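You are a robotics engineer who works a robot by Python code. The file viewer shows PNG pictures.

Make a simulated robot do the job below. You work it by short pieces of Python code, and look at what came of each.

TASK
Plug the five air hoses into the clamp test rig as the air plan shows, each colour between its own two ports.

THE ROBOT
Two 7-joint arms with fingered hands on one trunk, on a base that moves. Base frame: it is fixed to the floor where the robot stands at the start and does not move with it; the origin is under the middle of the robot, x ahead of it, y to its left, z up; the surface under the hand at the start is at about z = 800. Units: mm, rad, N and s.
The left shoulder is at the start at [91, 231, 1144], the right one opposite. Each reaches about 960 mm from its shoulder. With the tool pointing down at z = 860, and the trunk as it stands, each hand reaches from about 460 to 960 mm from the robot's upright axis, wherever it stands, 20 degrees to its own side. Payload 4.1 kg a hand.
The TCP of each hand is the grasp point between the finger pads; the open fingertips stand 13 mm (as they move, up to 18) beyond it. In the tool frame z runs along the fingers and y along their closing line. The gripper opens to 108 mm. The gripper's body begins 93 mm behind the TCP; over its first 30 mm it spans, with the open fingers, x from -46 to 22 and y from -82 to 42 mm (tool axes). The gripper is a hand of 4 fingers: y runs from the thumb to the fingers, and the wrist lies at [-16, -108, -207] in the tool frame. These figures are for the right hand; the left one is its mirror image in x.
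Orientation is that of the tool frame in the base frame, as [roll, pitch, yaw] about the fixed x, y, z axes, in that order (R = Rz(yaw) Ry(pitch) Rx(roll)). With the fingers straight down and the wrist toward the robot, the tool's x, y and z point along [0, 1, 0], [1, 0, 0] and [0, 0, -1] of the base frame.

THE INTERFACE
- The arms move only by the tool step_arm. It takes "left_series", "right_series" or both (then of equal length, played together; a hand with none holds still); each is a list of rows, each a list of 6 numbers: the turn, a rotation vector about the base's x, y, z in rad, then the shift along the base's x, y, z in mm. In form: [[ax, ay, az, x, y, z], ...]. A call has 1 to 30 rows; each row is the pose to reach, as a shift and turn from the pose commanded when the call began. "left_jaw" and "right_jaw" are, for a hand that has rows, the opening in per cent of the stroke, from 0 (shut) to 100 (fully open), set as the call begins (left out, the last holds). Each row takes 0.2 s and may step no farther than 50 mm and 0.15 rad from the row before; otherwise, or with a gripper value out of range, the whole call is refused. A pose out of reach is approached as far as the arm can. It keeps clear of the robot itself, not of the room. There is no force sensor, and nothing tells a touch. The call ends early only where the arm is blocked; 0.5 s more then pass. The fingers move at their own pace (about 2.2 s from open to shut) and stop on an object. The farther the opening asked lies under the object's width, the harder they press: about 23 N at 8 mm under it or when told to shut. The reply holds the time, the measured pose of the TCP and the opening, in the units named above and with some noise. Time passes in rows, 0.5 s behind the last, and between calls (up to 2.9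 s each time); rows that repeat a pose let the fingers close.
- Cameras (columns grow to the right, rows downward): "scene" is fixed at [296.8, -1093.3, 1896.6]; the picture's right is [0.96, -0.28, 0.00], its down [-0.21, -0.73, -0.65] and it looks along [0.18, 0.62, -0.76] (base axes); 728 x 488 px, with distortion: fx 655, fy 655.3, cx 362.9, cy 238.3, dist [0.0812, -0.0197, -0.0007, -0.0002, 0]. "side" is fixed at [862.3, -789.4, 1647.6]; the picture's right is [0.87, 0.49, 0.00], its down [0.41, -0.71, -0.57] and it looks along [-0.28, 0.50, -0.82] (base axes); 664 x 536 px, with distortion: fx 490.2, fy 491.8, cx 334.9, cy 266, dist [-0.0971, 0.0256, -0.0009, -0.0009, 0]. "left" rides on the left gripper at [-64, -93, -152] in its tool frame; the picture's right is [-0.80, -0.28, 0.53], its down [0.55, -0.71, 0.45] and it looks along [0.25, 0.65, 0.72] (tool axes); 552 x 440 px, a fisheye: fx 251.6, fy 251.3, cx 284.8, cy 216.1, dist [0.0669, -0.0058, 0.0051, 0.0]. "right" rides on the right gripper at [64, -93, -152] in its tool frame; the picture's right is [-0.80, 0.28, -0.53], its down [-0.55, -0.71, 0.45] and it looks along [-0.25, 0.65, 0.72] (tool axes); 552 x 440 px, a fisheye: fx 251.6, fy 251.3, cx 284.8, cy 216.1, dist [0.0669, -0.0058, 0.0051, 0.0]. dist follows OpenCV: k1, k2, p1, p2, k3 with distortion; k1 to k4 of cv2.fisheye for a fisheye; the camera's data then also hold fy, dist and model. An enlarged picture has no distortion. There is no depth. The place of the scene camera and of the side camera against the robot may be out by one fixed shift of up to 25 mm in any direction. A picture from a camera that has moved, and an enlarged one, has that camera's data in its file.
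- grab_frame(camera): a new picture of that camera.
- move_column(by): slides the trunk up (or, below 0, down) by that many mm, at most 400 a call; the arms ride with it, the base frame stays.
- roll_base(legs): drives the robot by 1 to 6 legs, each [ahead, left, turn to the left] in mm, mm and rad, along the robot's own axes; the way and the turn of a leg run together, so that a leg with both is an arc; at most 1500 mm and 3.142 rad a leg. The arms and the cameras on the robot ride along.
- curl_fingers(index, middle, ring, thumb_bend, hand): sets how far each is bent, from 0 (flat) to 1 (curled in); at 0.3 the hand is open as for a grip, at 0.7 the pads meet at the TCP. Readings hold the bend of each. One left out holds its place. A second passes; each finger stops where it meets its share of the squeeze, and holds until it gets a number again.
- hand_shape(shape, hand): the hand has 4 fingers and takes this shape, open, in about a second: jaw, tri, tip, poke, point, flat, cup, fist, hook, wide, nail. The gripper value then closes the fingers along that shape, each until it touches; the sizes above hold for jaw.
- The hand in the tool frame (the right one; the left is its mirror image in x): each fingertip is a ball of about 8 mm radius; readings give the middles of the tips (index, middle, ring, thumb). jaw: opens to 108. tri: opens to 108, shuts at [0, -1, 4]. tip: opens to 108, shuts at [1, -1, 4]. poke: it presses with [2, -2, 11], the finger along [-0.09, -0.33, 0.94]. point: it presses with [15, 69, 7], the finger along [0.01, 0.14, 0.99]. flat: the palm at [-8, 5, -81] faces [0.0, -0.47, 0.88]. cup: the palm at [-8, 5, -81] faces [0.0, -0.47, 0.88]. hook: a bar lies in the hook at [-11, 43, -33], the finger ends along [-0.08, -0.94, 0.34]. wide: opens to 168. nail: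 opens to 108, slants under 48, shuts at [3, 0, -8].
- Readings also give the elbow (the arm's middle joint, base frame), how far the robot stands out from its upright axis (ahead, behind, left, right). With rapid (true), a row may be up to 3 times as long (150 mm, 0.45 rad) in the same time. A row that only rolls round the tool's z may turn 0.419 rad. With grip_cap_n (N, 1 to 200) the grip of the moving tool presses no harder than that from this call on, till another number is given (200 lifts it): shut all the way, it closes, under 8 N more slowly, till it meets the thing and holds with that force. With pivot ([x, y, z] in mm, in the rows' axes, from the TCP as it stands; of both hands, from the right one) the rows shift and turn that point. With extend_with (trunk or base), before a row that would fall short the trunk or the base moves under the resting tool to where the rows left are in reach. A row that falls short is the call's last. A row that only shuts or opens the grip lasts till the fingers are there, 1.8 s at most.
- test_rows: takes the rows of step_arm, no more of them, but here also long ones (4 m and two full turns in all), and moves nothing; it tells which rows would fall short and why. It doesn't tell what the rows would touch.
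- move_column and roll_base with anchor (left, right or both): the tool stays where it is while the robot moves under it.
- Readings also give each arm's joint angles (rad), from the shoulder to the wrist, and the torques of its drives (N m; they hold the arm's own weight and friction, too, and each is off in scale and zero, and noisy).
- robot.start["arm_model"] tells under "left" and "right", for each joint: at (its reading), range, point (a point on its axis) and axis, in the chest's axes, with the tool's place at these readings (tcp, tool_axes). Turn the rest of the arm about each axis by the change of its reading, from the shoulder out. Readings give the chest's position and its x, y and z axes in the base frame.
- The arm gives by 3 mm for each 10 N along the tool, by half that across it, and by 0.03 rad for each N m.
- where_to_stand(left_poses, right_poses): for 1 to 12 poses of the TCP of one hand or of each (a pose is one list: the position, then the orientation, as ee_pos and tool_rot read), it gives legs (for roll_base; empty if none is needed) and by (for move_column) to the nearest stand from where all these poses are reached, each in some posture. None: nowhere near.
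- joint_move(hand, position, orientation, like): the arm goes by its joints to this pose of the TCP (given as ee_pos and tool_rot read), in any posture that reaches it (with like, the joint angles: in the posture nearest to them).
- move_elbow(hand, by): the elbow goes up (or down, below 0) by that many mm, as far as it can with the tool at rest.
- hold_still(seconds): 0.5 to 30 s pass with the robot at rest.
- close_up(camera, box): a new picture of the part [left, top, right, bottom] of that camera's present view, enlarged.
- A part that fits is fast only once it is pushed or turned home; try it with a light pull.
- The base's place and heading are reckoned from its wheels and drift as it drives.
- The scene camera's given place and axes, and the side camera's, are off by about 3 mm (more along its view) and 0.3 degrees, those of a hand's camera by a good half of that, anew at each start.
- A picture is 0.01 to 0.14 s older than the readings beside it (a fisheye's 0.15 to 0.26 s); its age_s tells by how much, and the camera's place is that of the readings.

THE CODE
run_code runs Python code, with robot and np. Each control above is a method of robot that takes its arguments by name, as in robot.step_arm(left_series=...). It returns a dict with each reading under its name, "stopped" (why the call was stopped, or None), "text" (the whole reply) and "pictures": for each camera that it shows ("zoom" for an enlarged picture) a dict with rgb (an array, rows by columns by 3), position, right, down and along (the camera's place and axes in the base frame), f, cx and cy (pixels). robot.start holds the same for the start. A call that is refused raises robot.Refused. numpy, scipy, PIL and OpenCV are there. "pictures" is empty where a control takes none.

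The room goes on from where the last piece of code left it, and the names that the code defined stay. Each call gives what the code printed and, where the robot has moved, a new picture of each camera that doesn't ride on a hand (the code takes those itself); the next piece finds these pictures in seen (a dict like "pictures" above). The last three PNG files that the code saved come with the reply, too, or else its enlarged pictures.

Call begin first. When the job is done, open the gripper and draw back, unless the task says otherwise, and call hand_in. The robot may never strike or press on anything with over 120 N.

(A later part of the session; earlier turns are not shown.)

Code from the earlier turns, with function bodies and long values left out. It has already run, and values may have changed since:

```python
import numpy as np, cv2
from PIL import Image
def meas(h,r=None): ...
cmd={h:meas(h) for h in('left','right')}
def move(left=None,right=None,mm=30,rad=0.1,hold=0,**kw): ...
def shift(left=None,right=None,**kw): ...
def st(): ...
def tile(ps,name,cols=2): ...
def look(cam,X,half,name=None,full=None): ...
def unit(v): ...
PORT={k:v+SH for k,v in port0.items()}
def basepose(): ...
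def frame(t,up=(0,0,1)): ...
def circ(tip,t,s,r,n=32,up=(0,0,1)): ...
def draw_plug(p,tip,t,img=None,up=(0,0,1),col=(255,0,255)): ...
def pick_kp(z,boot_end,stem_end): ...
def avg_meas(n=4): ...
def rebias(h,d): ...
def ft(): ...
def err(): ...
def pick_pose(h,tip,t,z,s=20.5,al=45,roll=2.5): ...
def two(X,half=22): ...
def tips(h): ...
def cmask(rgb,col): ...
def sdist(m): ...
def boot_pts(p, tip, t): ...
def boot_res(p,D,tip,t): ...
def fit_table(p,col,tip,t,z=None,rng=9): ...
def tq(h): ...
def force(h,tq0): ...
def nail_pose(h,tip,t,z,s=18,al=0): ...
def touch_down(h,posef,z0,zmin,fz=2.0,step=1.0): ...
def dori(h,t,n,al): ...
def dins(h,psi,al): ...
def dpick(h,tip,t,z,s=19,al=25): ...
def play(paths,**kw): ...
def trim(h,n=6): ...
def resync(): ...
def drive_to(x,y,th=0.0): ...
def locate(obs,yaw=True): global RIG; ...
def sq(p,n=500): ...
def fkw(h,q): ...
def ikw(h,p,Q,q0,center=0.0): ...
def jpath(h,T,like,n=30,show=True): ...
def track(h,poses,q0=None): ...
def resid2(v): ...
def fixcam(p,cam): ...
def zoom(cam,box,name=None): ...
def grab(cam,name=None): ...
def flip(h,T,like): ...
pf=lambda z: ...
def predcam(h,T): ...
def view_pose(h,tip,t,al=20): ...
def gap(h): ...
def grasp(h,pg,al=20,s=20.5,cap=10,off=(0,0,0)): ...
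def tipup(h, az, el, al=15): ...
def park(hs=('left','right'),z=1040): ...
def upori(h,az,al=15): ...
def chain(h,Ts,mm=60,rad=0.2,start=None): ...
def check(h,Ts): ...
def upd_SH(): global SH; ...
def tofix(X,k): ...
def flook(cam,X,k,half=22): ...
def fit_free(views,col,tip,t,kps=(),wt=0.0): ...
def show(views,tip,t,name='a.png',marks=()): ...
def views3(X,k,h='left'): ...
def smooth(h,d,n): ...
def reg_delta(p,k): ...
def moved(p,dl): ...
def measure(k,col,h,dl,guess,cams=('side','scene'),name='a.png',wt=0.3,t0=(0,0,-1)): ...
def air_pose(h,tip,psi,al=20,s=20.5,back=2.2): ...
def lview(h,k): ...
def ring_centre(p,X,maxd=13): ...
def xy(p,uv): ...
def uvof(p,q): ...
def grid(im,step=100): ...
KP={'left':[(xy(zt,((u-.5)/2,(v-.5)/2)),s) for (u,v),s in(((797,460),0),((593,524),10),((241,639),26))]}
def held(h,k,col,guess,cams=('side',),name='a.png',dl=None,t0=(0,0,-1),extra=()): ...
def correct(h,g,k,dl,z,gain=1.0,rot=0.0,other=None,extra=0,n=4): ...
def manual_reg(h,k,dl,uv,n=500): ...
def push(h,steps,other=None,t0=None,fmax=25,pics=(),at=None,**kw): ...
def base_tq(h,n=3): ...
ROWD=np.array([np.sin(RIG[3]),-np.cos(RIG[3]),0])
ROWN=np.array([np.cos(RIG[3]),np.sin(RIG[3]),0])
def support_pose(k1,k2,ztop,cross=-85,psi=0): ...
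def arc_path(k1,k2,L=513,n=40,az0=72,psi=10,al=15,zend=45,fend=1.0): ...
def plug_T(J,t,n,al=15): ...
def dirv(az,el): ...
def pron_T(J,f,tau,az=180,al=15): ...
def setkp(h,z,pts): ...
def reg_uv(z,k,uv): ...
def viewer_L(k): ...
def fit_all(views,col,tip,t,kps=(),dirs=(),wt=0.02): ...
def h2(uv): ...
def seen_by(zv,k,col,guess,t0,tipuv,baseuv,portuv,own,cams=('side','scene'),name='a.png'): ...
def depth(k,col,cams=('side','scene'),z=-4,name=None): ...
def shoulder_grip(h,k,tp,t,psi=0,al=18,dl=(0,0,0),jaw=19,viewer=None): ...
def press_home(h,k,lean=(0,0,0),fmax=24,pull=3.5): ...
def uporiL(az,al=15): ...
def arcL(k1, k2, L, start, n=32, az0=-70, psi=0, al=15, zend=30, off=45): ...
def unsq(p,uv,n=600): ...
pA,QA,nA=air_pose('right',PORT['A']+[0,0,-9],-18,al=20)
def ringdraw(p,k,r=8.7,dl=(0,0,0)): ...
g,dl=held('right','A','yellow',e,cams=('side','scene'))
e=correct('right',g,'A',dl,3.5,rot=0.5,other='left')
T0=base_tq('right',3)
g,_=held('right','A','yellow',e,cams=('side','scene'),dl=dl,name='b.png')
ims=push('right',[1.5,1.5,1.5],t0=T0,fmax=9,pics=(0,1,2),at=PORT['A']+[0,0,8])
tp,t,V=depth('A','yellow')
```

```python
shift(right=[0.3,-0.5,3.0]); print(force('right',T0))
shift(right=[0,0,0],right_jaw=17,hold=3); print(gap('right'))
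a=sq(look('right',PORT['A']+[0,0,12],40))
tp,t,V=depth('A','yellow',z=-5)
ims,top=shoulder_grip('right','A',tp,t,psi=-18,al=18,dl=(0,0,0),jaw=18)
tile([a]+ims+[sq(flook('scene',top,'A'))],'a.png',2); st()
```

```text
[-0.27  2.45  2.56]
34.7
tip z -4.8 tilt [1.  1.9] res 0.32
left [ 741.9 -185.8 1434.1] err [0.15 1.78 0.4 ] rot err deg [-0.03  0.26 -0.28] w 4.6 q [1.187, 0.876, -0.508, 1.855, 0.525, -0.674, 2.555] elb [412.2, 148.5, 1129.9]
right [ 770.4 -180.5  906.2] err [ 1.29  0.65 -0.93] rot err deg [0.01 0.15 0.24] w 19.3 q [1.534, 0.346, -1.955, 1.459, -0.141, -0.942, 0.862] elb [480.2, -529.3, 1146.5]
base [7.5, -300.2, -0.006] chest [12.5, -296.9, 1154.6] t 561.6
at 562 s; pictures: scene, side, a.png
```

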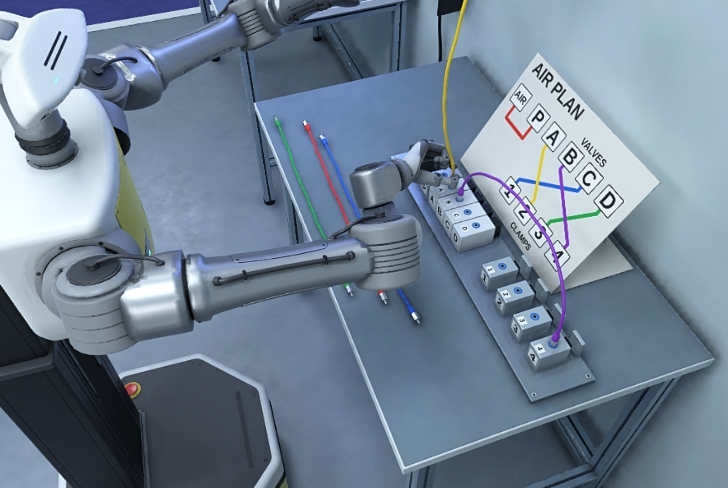

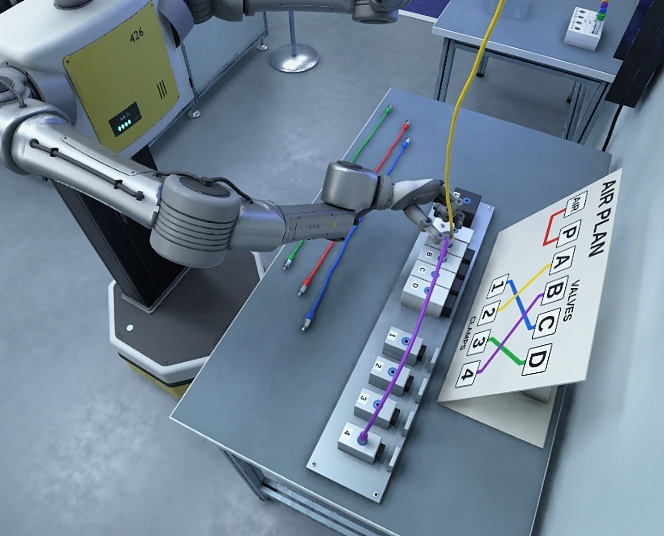

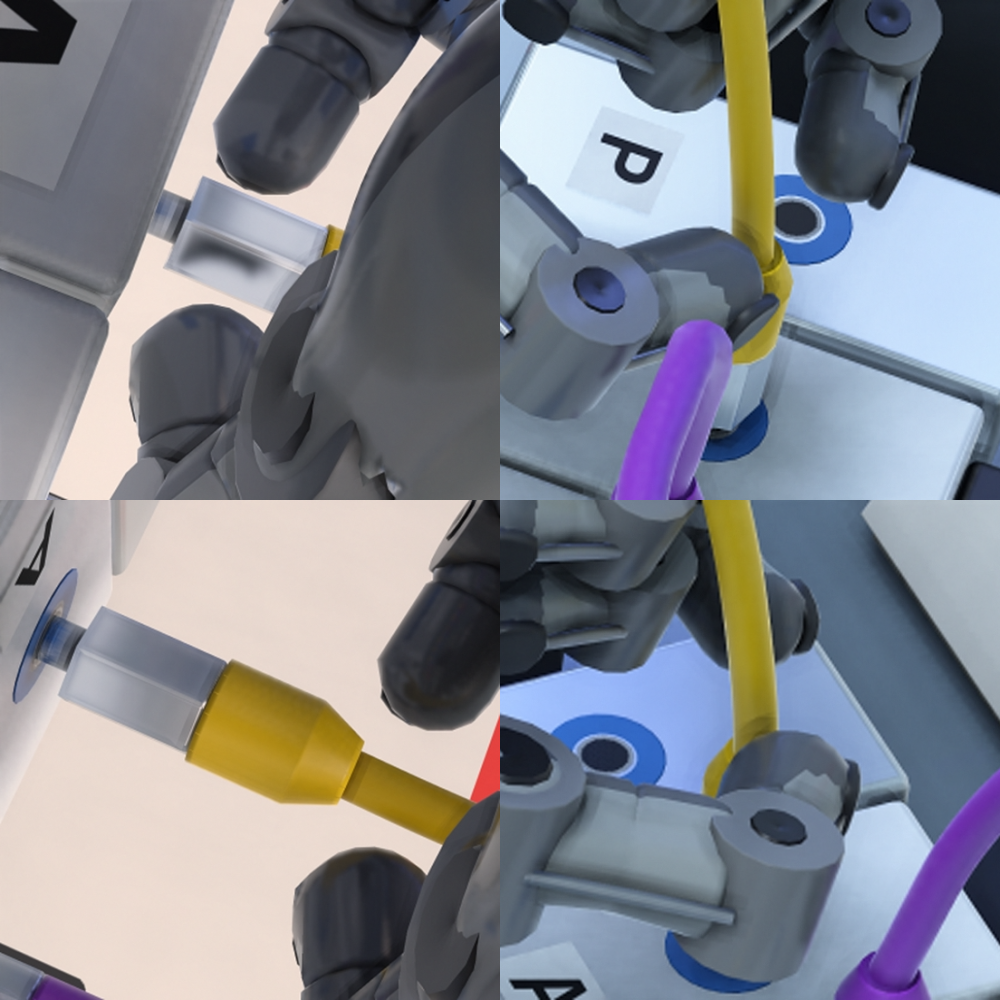

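```python
shift(right=-nA*1.8)
ims=press_home('right','A')
tile(ims,'a.png',2)
tp,t,V=depth('A','yellow',z=-9); print(gap('left'))
```

```text
closed 16.5 [0.6 0.5 1.4]
push [np.float64(4.8), np.float64(9.2), np.float64(12.3), np.float64(9.1), np.float64(13.4), np.float64(18.7), np.float64(22.8), np.float64(26.1)] [ 4.8  4.2 26.1] 16.799999999999997
pull [np.float64(4.3), np.float64(3.4), np.float64(1.4), np.float64(0.5), np.float64(-5.9)]
again [ 4.4  4.1 14.6]
tip z -0.9 tilt [-5.2  3.6] res 1.91
21.8
at 584 s; pictures: scene, side, a.png
```

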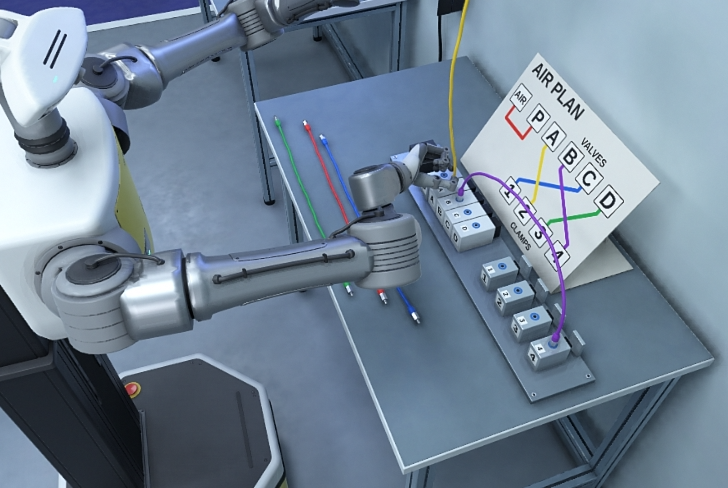

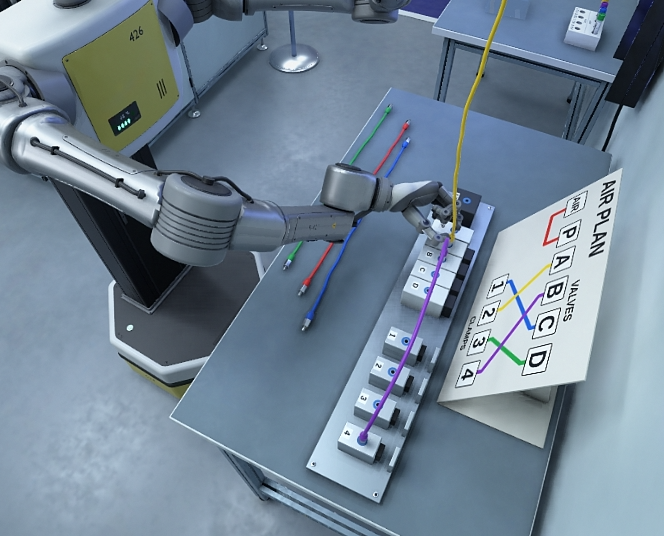

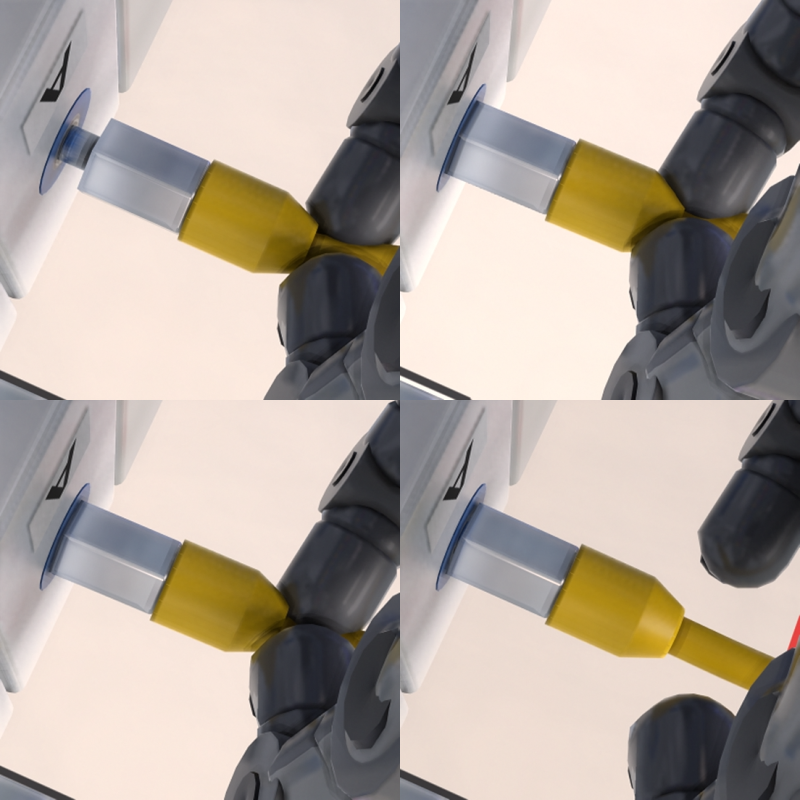

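```python
print(ROWD,ROWN)
def viewer_R(k,d=190,f=75): return (PORT[k]+ROWD*d-ROWN*f+[0,0,72],dins('right',5,15))
shift(right=-nA*50,mm=8)
z=look('right',PORT['A']+[0,0,15],45); zB=look('right',PORT['B']+[0,0,15],45)
tp,t,V=depth('A','yellow',z=-9)
Tv=viewer_R('2'); T1=(np.array([640,-300,960.]),dins('right',0,20))
check('right',[T1,Tv])
AP=arcL('A','2',515,None,off=45)
o=track('left',AP); print([ (round(x[1],1),round(x[2],2)) for x in o[::4]]); print(AP[0][0],cmd['left'][0],AP[-1][0])
tile([sq(z),sq(zB)],'a.png')
```

```text
[ 0.06 -1.    0.  ] [1.   0.06 0.  ]
tip z -8.9 tilt [-4.5  1. ] res 0.38
[ 640. -300.  960.] [ 1.56  0.87 -2.03  2.05 -0.56 -0.79  0.94] 0.0 0.46
[ 715. -670.  935.] [ 1.43  1.37 -1.97  1.43 -2.34 -0.71  2.58] 0.0 0.42
5 every row is in reach
[(np.float64(0.0), np.float64(0.45)), (np.float64(0.0), np.float64(0.59)), (np.float64(0.0), np.float64(0.72)), (np.float64(0.0), np.float64(0.63)), (np.float64(0.0), np.float64(0.62)), (np.float64(0.0), np.float64(0.58)), (np.float64(0.0), np.float64(0.53)), (np.float64(0.0), np.float64(0.33))]
[ 720.22 -210.74 1432.31] [ 741.75 -187.58 1433.7 ] [ 738.69 -478.72  904.58]
at 586 s; pictures: scene, side, a.png
```

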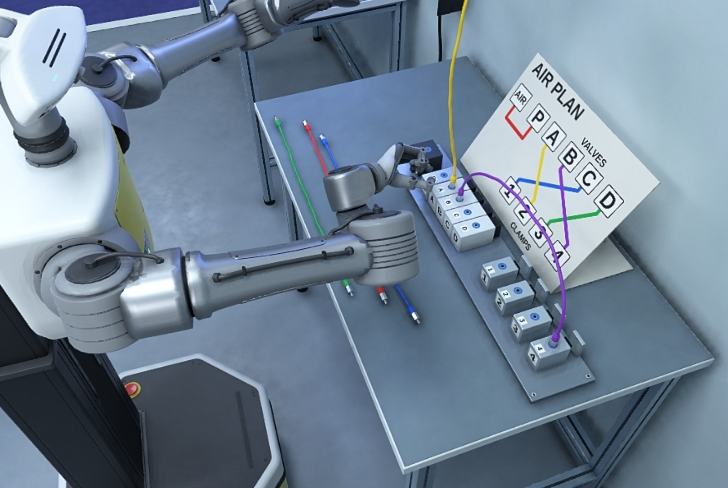

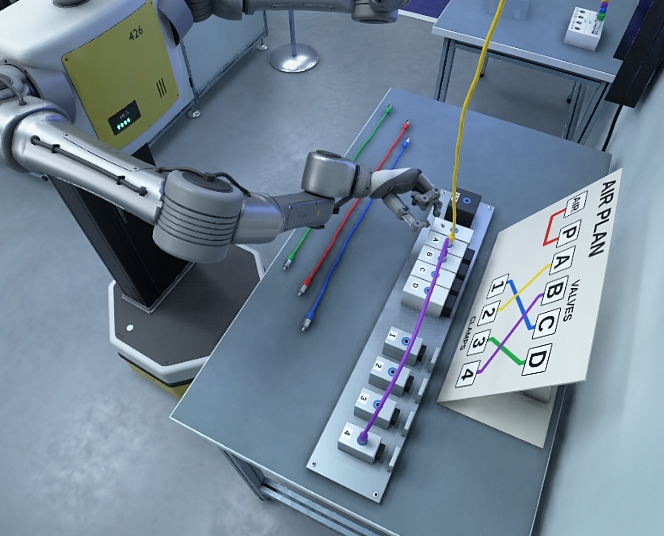

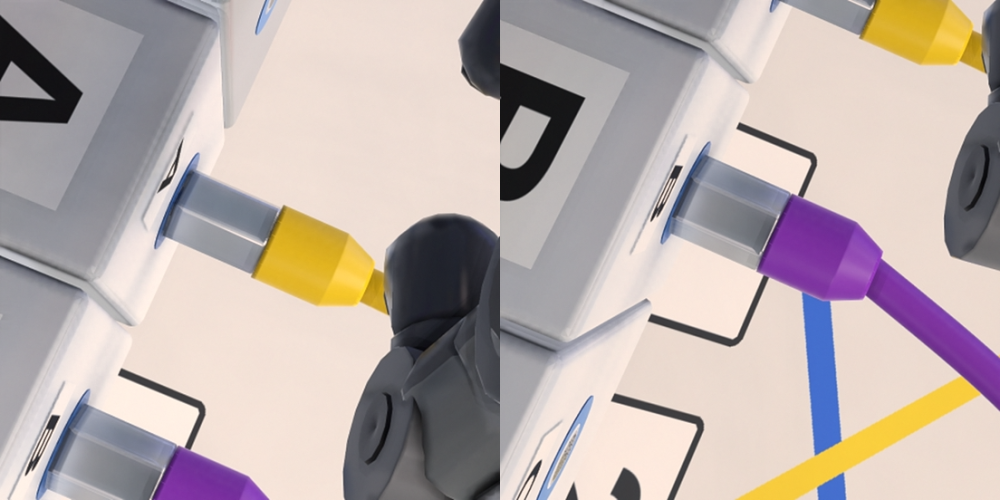

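```python
shift(right=[0,0,-22],mm=8,hold=1)
z=look('right',PORT['A']+[0,0,5],22); zB=look('right',PORT['B']+[0,0,5],22)
tile([sq(z,700),sq(zB,700)],'a.png')
```

```text
at 587 s; pictures: scene, side, a.png
```

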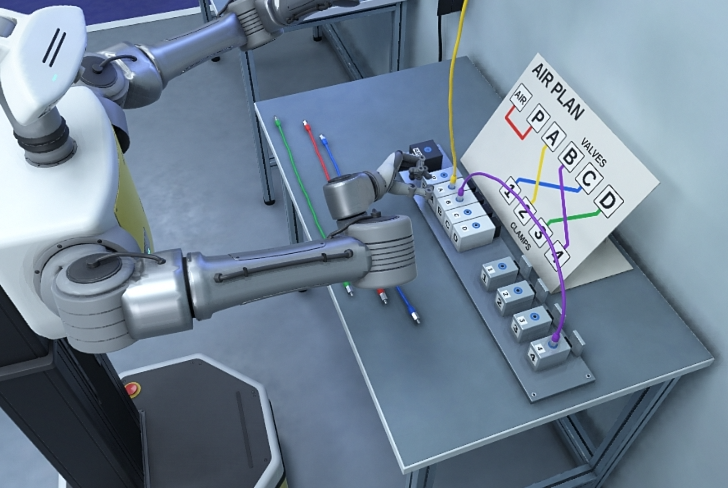

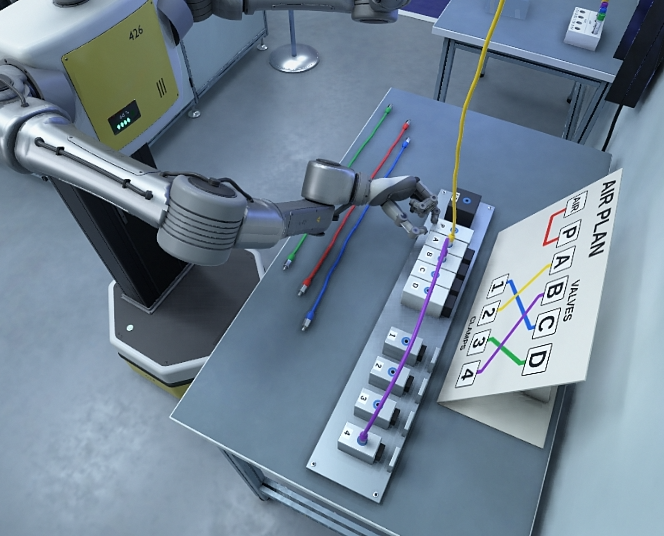

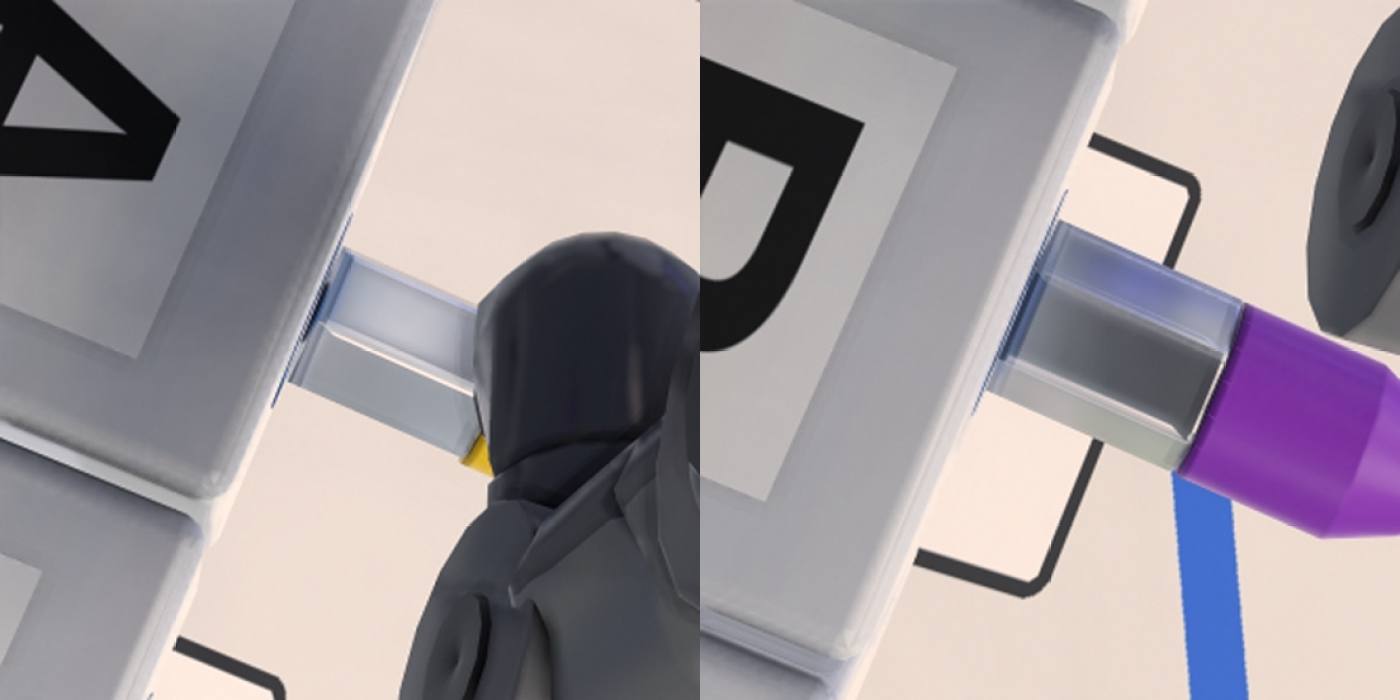

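```python
shift(right=-nA*30+np.array([0,0,45]),mm=15)
move(right=T1,mm=30); move(right=Tv,mm=35,rad=0.1); st()
move(left=AP[0],mm=8,rad=0.05,grip_cap_n=14)
play({'left':chain('left',AP[1:16],mm=25,rad=0.1)}); st(); print(gap('left'))
z=look('left',meas('left')[0],40); tile([sq(z)],'a.png',1)
```

```text
left [ 741.8 -190.3 1434.3] err [ 0.05 -2.72  0.6 ] rot err deg [ 0.03  0.26 -0.28] w 5.3 q [1.173, 0.873, -0.506, 1.861, 0.515, -0.668, 2.557] elb [414.7, 151.5, 1132.3]
right [ 715.3 -670.   934.9] err [-0.15 -0.07 -0.3 ] rot err deg [-0.32  0.12 -0.14] w 21.9 q [1.475, 1.368, -2.039, 1.452, -2.288, -0.71, 2.536] elb [300.5, -850.9, 1240.9]
base [7.5, -300.2, -0.006] chest [11.5, -298.8, 1160.3] t 593.3
left [ 739.5 -505.3 1228.5] err [-0.13 -0.69 -0.09] rot err deg [ 0.06  0.29 -0.01] w 4.6 q [1.789, 0.344, -1.491, 1.567, 0.168, -1.407, 1.944] elb [475.2, -109.4, 1261.8]
right [ 716.3 -669.3  933.6] err [ 0.85  0.63 -1.6 ] rot err deg [-0.32  0.12 -0.02] w 21.9 q [1.484, 1.372, -2.04, 1.461, -2.29, -0.702, 2.538] elb [300.5, -850.9, 1240.9]
base [7.5, -300.2, -0.006] chest [12.4, -301.9, 1157.9] t 601.7
21.0
at 602 s; pictures: scene, side, a.png
```

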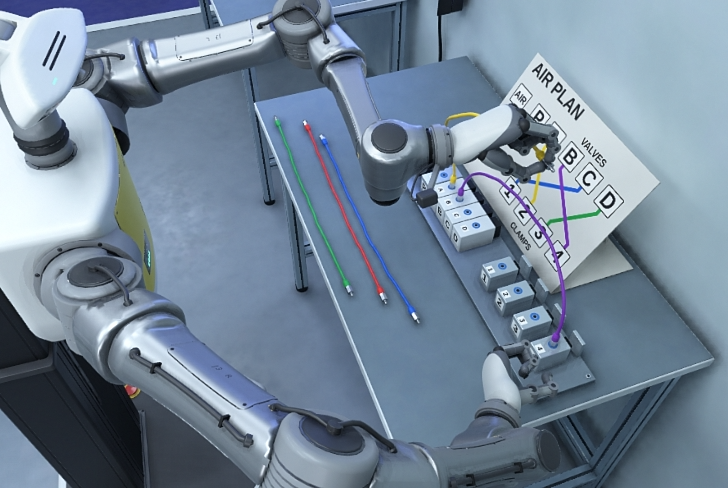

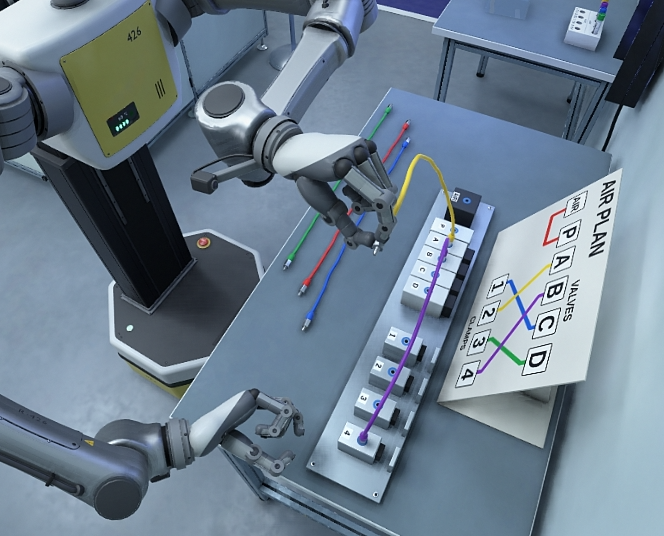

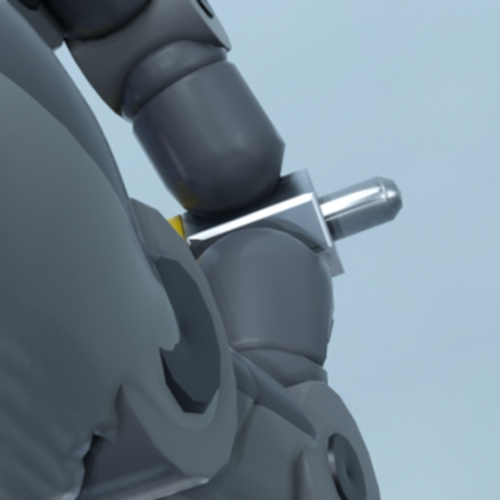

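```python
play({'left':chain('left',AP[16:],mm=25,rad=0.1)}); st(); print(gap('left'))
P=meas('left')[0]
zL=look('left',P+[0,0,-8],32); zv=look('right',P+[0,0,-8],22)
Image.fromarray(grid(cv2.resize(zL['rgb'],None,fx=2,fy=2,interpolation=cv2.INTER_CUBIC))).save('b.png')
tile([sq(flook('side',P,'2',28)),sq(flook('scene',P,'2',28)),sq(zv)],'a.png',3)
```

```text
left [ 736.8 -478.4  903.8] err [-1.89  0.32 -0.78] rot err deg [-0.05 -0.    0.36] w 4.7 q [1.637, 0.243, -2.135, 1.424, -0.278, -0.911, 1.1] elb [479.6, -115.6, 1181.7]
right [ 716.1 -669.3  933.7] err [ 0.65  0.63 -1.5 ] rot err deg [-0.32  0.12 -0.02] w 21.9 q [1.471, 1.363, -2.04, 1.45, -2.279, -0.71, 2.524] elb [304.0, -848.8, 1242.6]
base [7.5, -300.2, -0.006] chest [11.4, -299.9, 1163.6] t 609.0
21.0
at 609 s; pictures: scene, side, b.png, a.png
```

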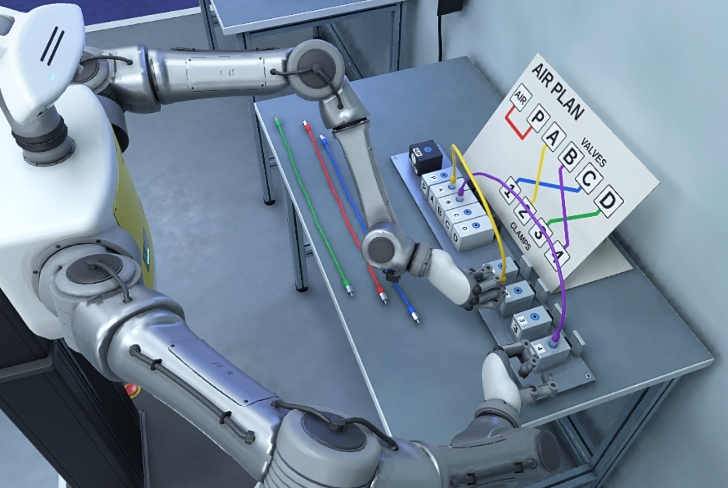

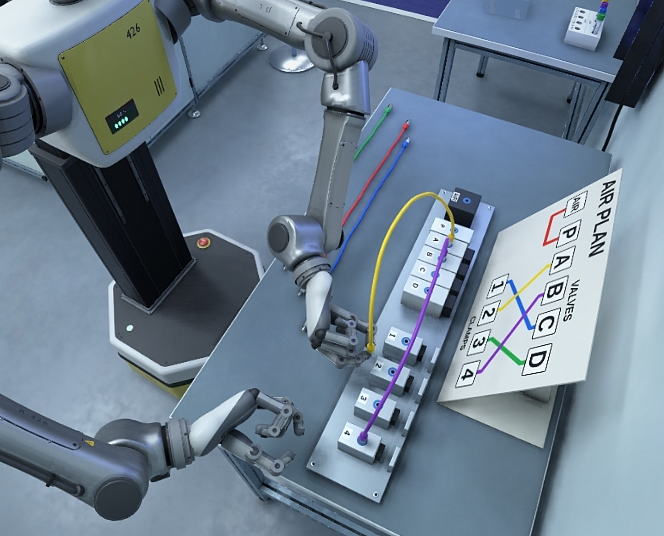

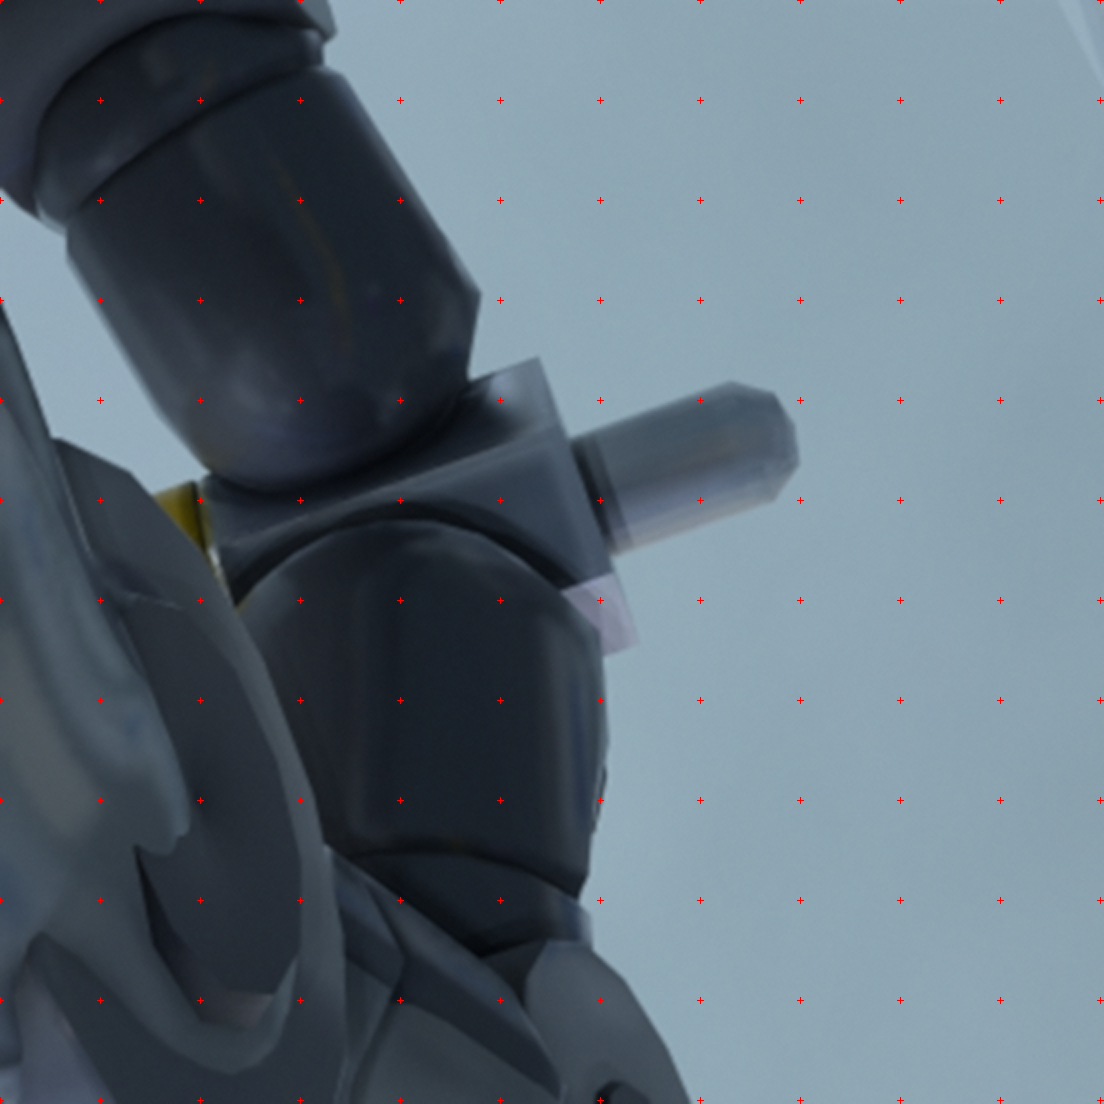

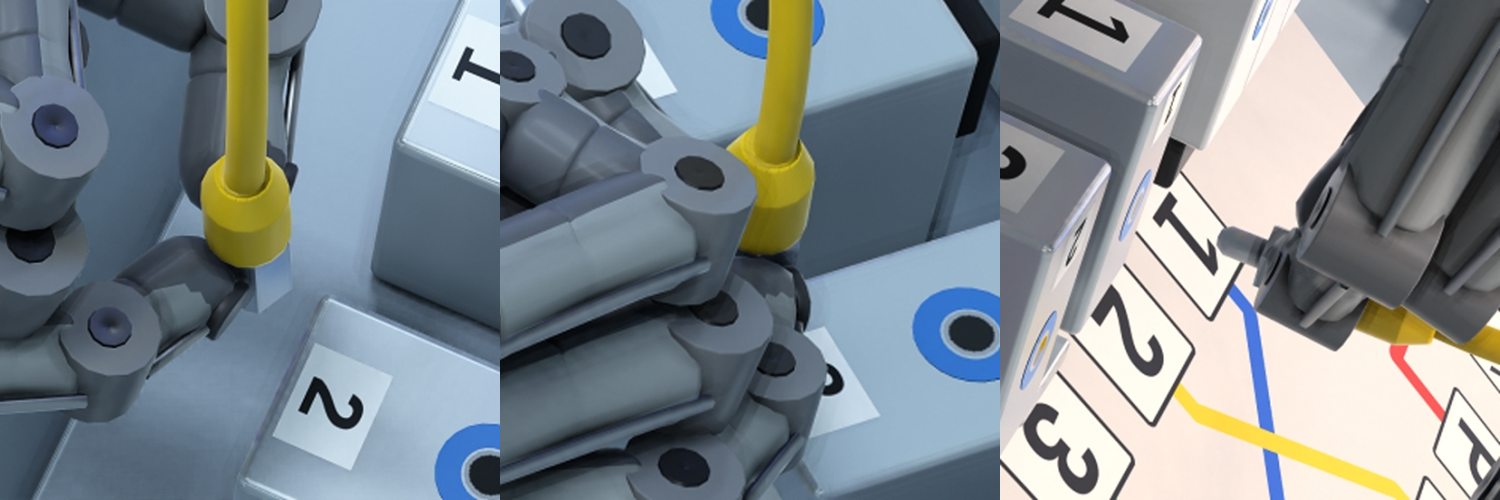

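```python
setkp('left',zL,[((788,428),0.3),((588,500),10),((248,624),26)])
def held2(h,k,col,guess,cams=('side',),name='a.png',dl=None,t0=(0,0,-1),at=None):
    z=look(h,PORT[k]+[0,0,10] if at is None else at,32)
    if dl is None:
        r=reg_delta(z,k); dl=r[0]; print('reg',dl,round(r[1],1),end=' ')
    z=moved(z,dl)
    V=[flook(c,np.array(guess)+[0,0,20],k) for c in cams]
    g=fit_free(V,col,np.array(guess,float),t0,kps=[(z,uvof(z,q),s) for q,s in KP[h]],wt=0.05)
    print('offset',g[0]-PORT[k],'tilt',np.degrees(g[1][:2]),'res',round(g[2],2))
    if name: show(V+[z],*g[:2],name=name,marks=[PORT[k]])
    return g,dl
dlL=np.array([0.4,0.2,2.2])
g,dl=held2('left','2','yellow',P+[-3,0,-19],cams=('side',),dl=dlL,at=P+[0,0,-8],name='b.png')
e=correct('left',g,'2',dl,18,rot=0.8,n=8); print(gap('left'))
g,dl=held2('left','2','yellow',e,cams=('side',))
```

```text
offset [-42.85  -2.11  22.69] tilt [1.44 1.82] res 0.18
21.0
reg [0.29 0.28 1.65] 17.5 offset [ 0.94  0.9  18.67] tilt [1.15 1.89] res 0.19
at 611 s; pictures: scene, side, b.png, a.png
```

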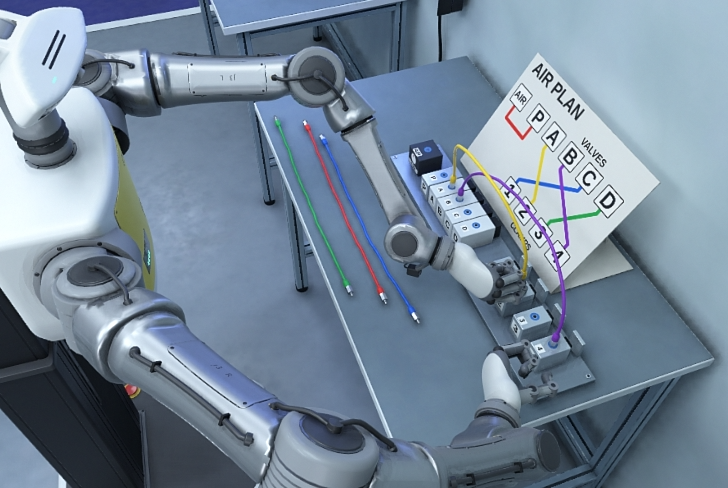

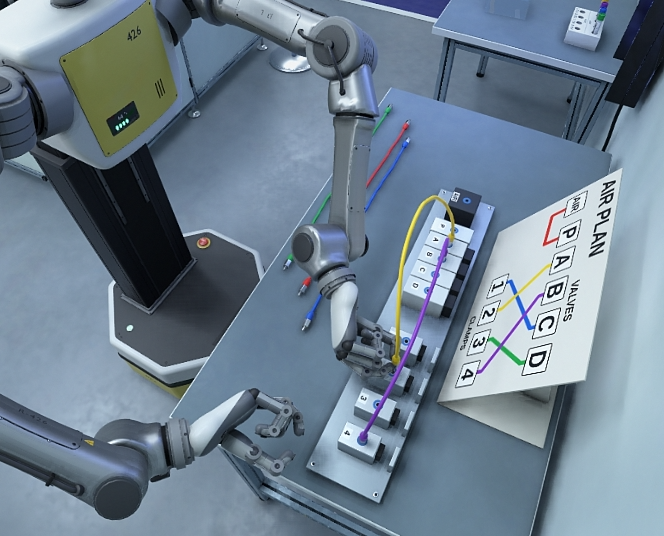

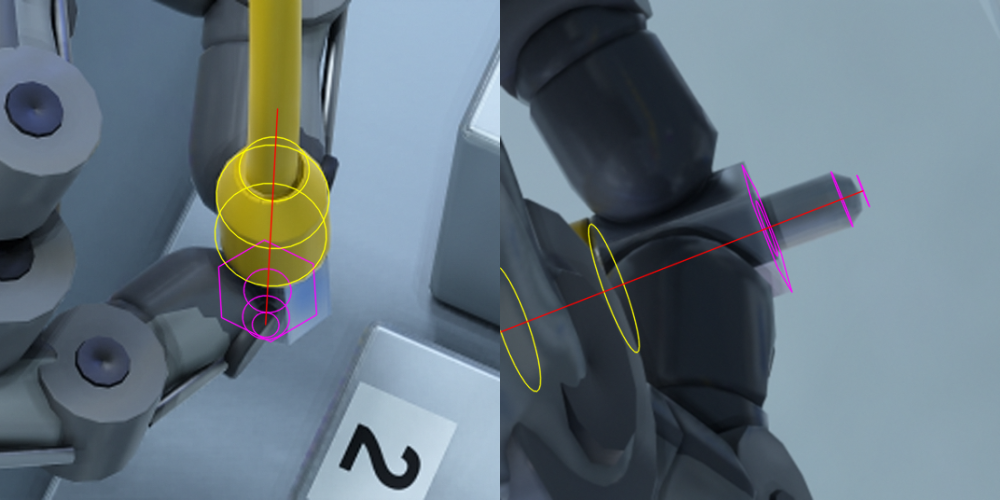

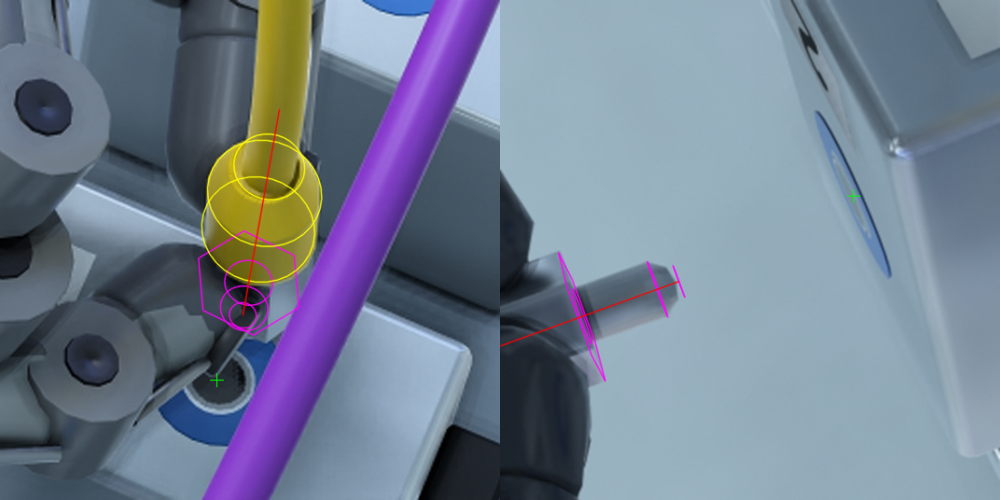

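```python
zv=look('right',PORT['2']+[0,0,18],22)
im=cv2.resize(zv['rgb'],None,fx=2,fy=2,interpolation=cv2.INTER_CUBIC)
Image.fromarray(grid(im)).save('b.png'); print(im.shape, reg_delta(zv,'2'))
```

```text
(1104, 1104, 3) (array([-2.14,  1.72,  1.6 ]), np.float64(21.192557286003275))
at 611 s; pictures: b.png
```

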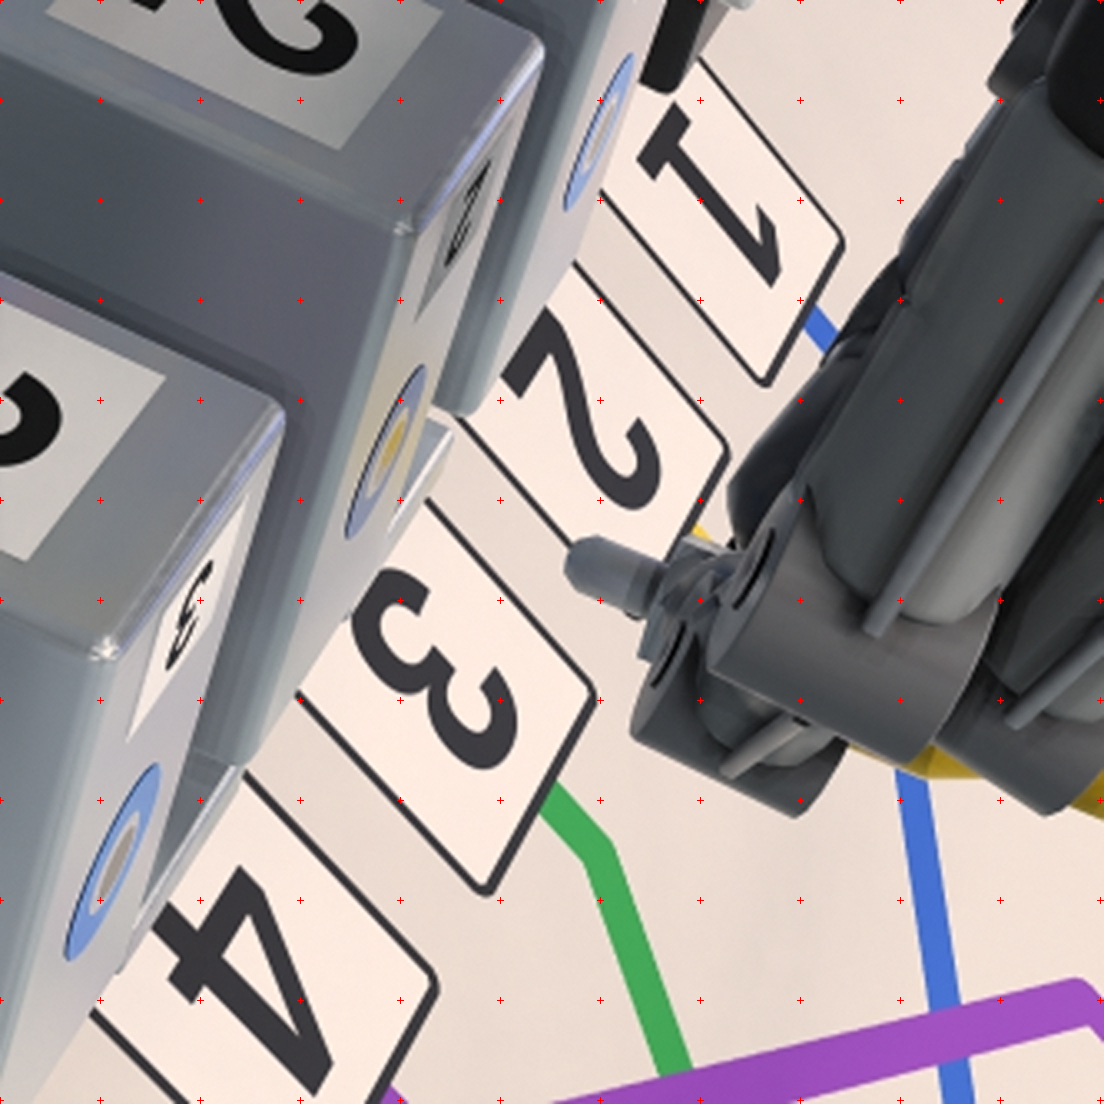

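```python
def fit3(h,k,col,guess,zv,tipuv,baseuv,portuv,dl=None,cams=('side',),name='a.png'):
    z=look(h,PORT[k]+[0,0,10],32)
    if dl is None: r=reg_delta(z,k); dl=r[0]; print('reg',dl,round(r[1],1),end=' ')
    z=moved(z,dl); dv=reg_uv(zv,k,portuv); zv=moved(zv,dv)
    V=[flook(c,np.array(guess)+[0,0,20],k) for c in cams]
    g=fit_all(V,col,np.array(guess,float),(0,0,-1),kps=[(z,uvof(z,q),s) for q,s in KP[h]]+[(zv,h2(tipuv),0.3),(zv,h2(baseuv),10)])
    print('dv',dv,'offset',g[0]-PORT[k],'tilt',np.degrees(g[1][:2]),'res',round(g[2],2)); show(V+[z,zv],*g[:2],name=name,marks=[PORT[k]]); return g,dl
g,dl=fit3('left','2','yellow',g[0],zv,(568,558),(660,598),(386,452))
```

```text
reg [0.29 0.27 1.65] 17.5 dv [ 1.54 -1.13 -0.68] offset [ 2.3   0.23 18.58] tilt [3.39 0.82] res 0.2
at 611 s; pictures: a.png
```

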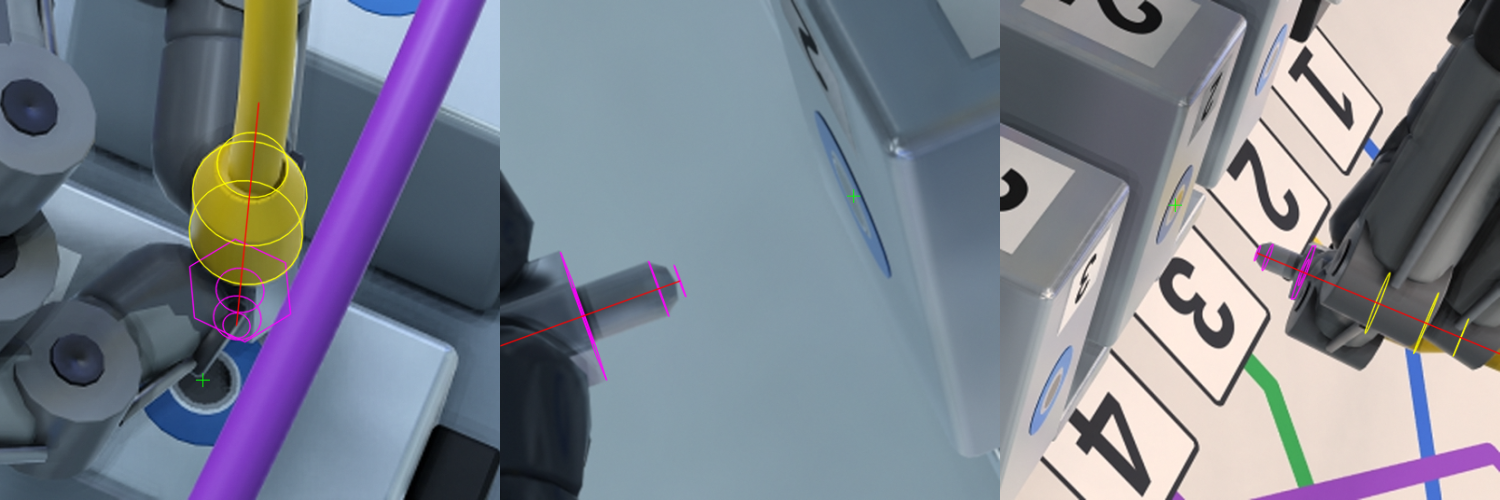

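```python
e=correct('left',g,'2',dl,6,rot=1.0,n=5)
def bigv(h,X,half=22,name='b.png'):
    z=look(h,X,half); Image.fromarray(grid(cv2.resize(z['rgb'],None,fx=2,fy=2,interpolation=cv2.INTER_CUBIC))).save(name); return z
zv=bigv('right',PORT['2']+[0,0,8],14)
zo=bigv('left',PORT['2']+[0,0,10],32,'c.png')
g,_=held2('left','2','yellow',e,cams=('side',),dl=dl,name=None)
```

```text
offset [ 0.22 -2.37  7.87] tilt [-1.08 -0.81] res 0.21
at 613 s; pictures: scene, side, b.png, c.png
```

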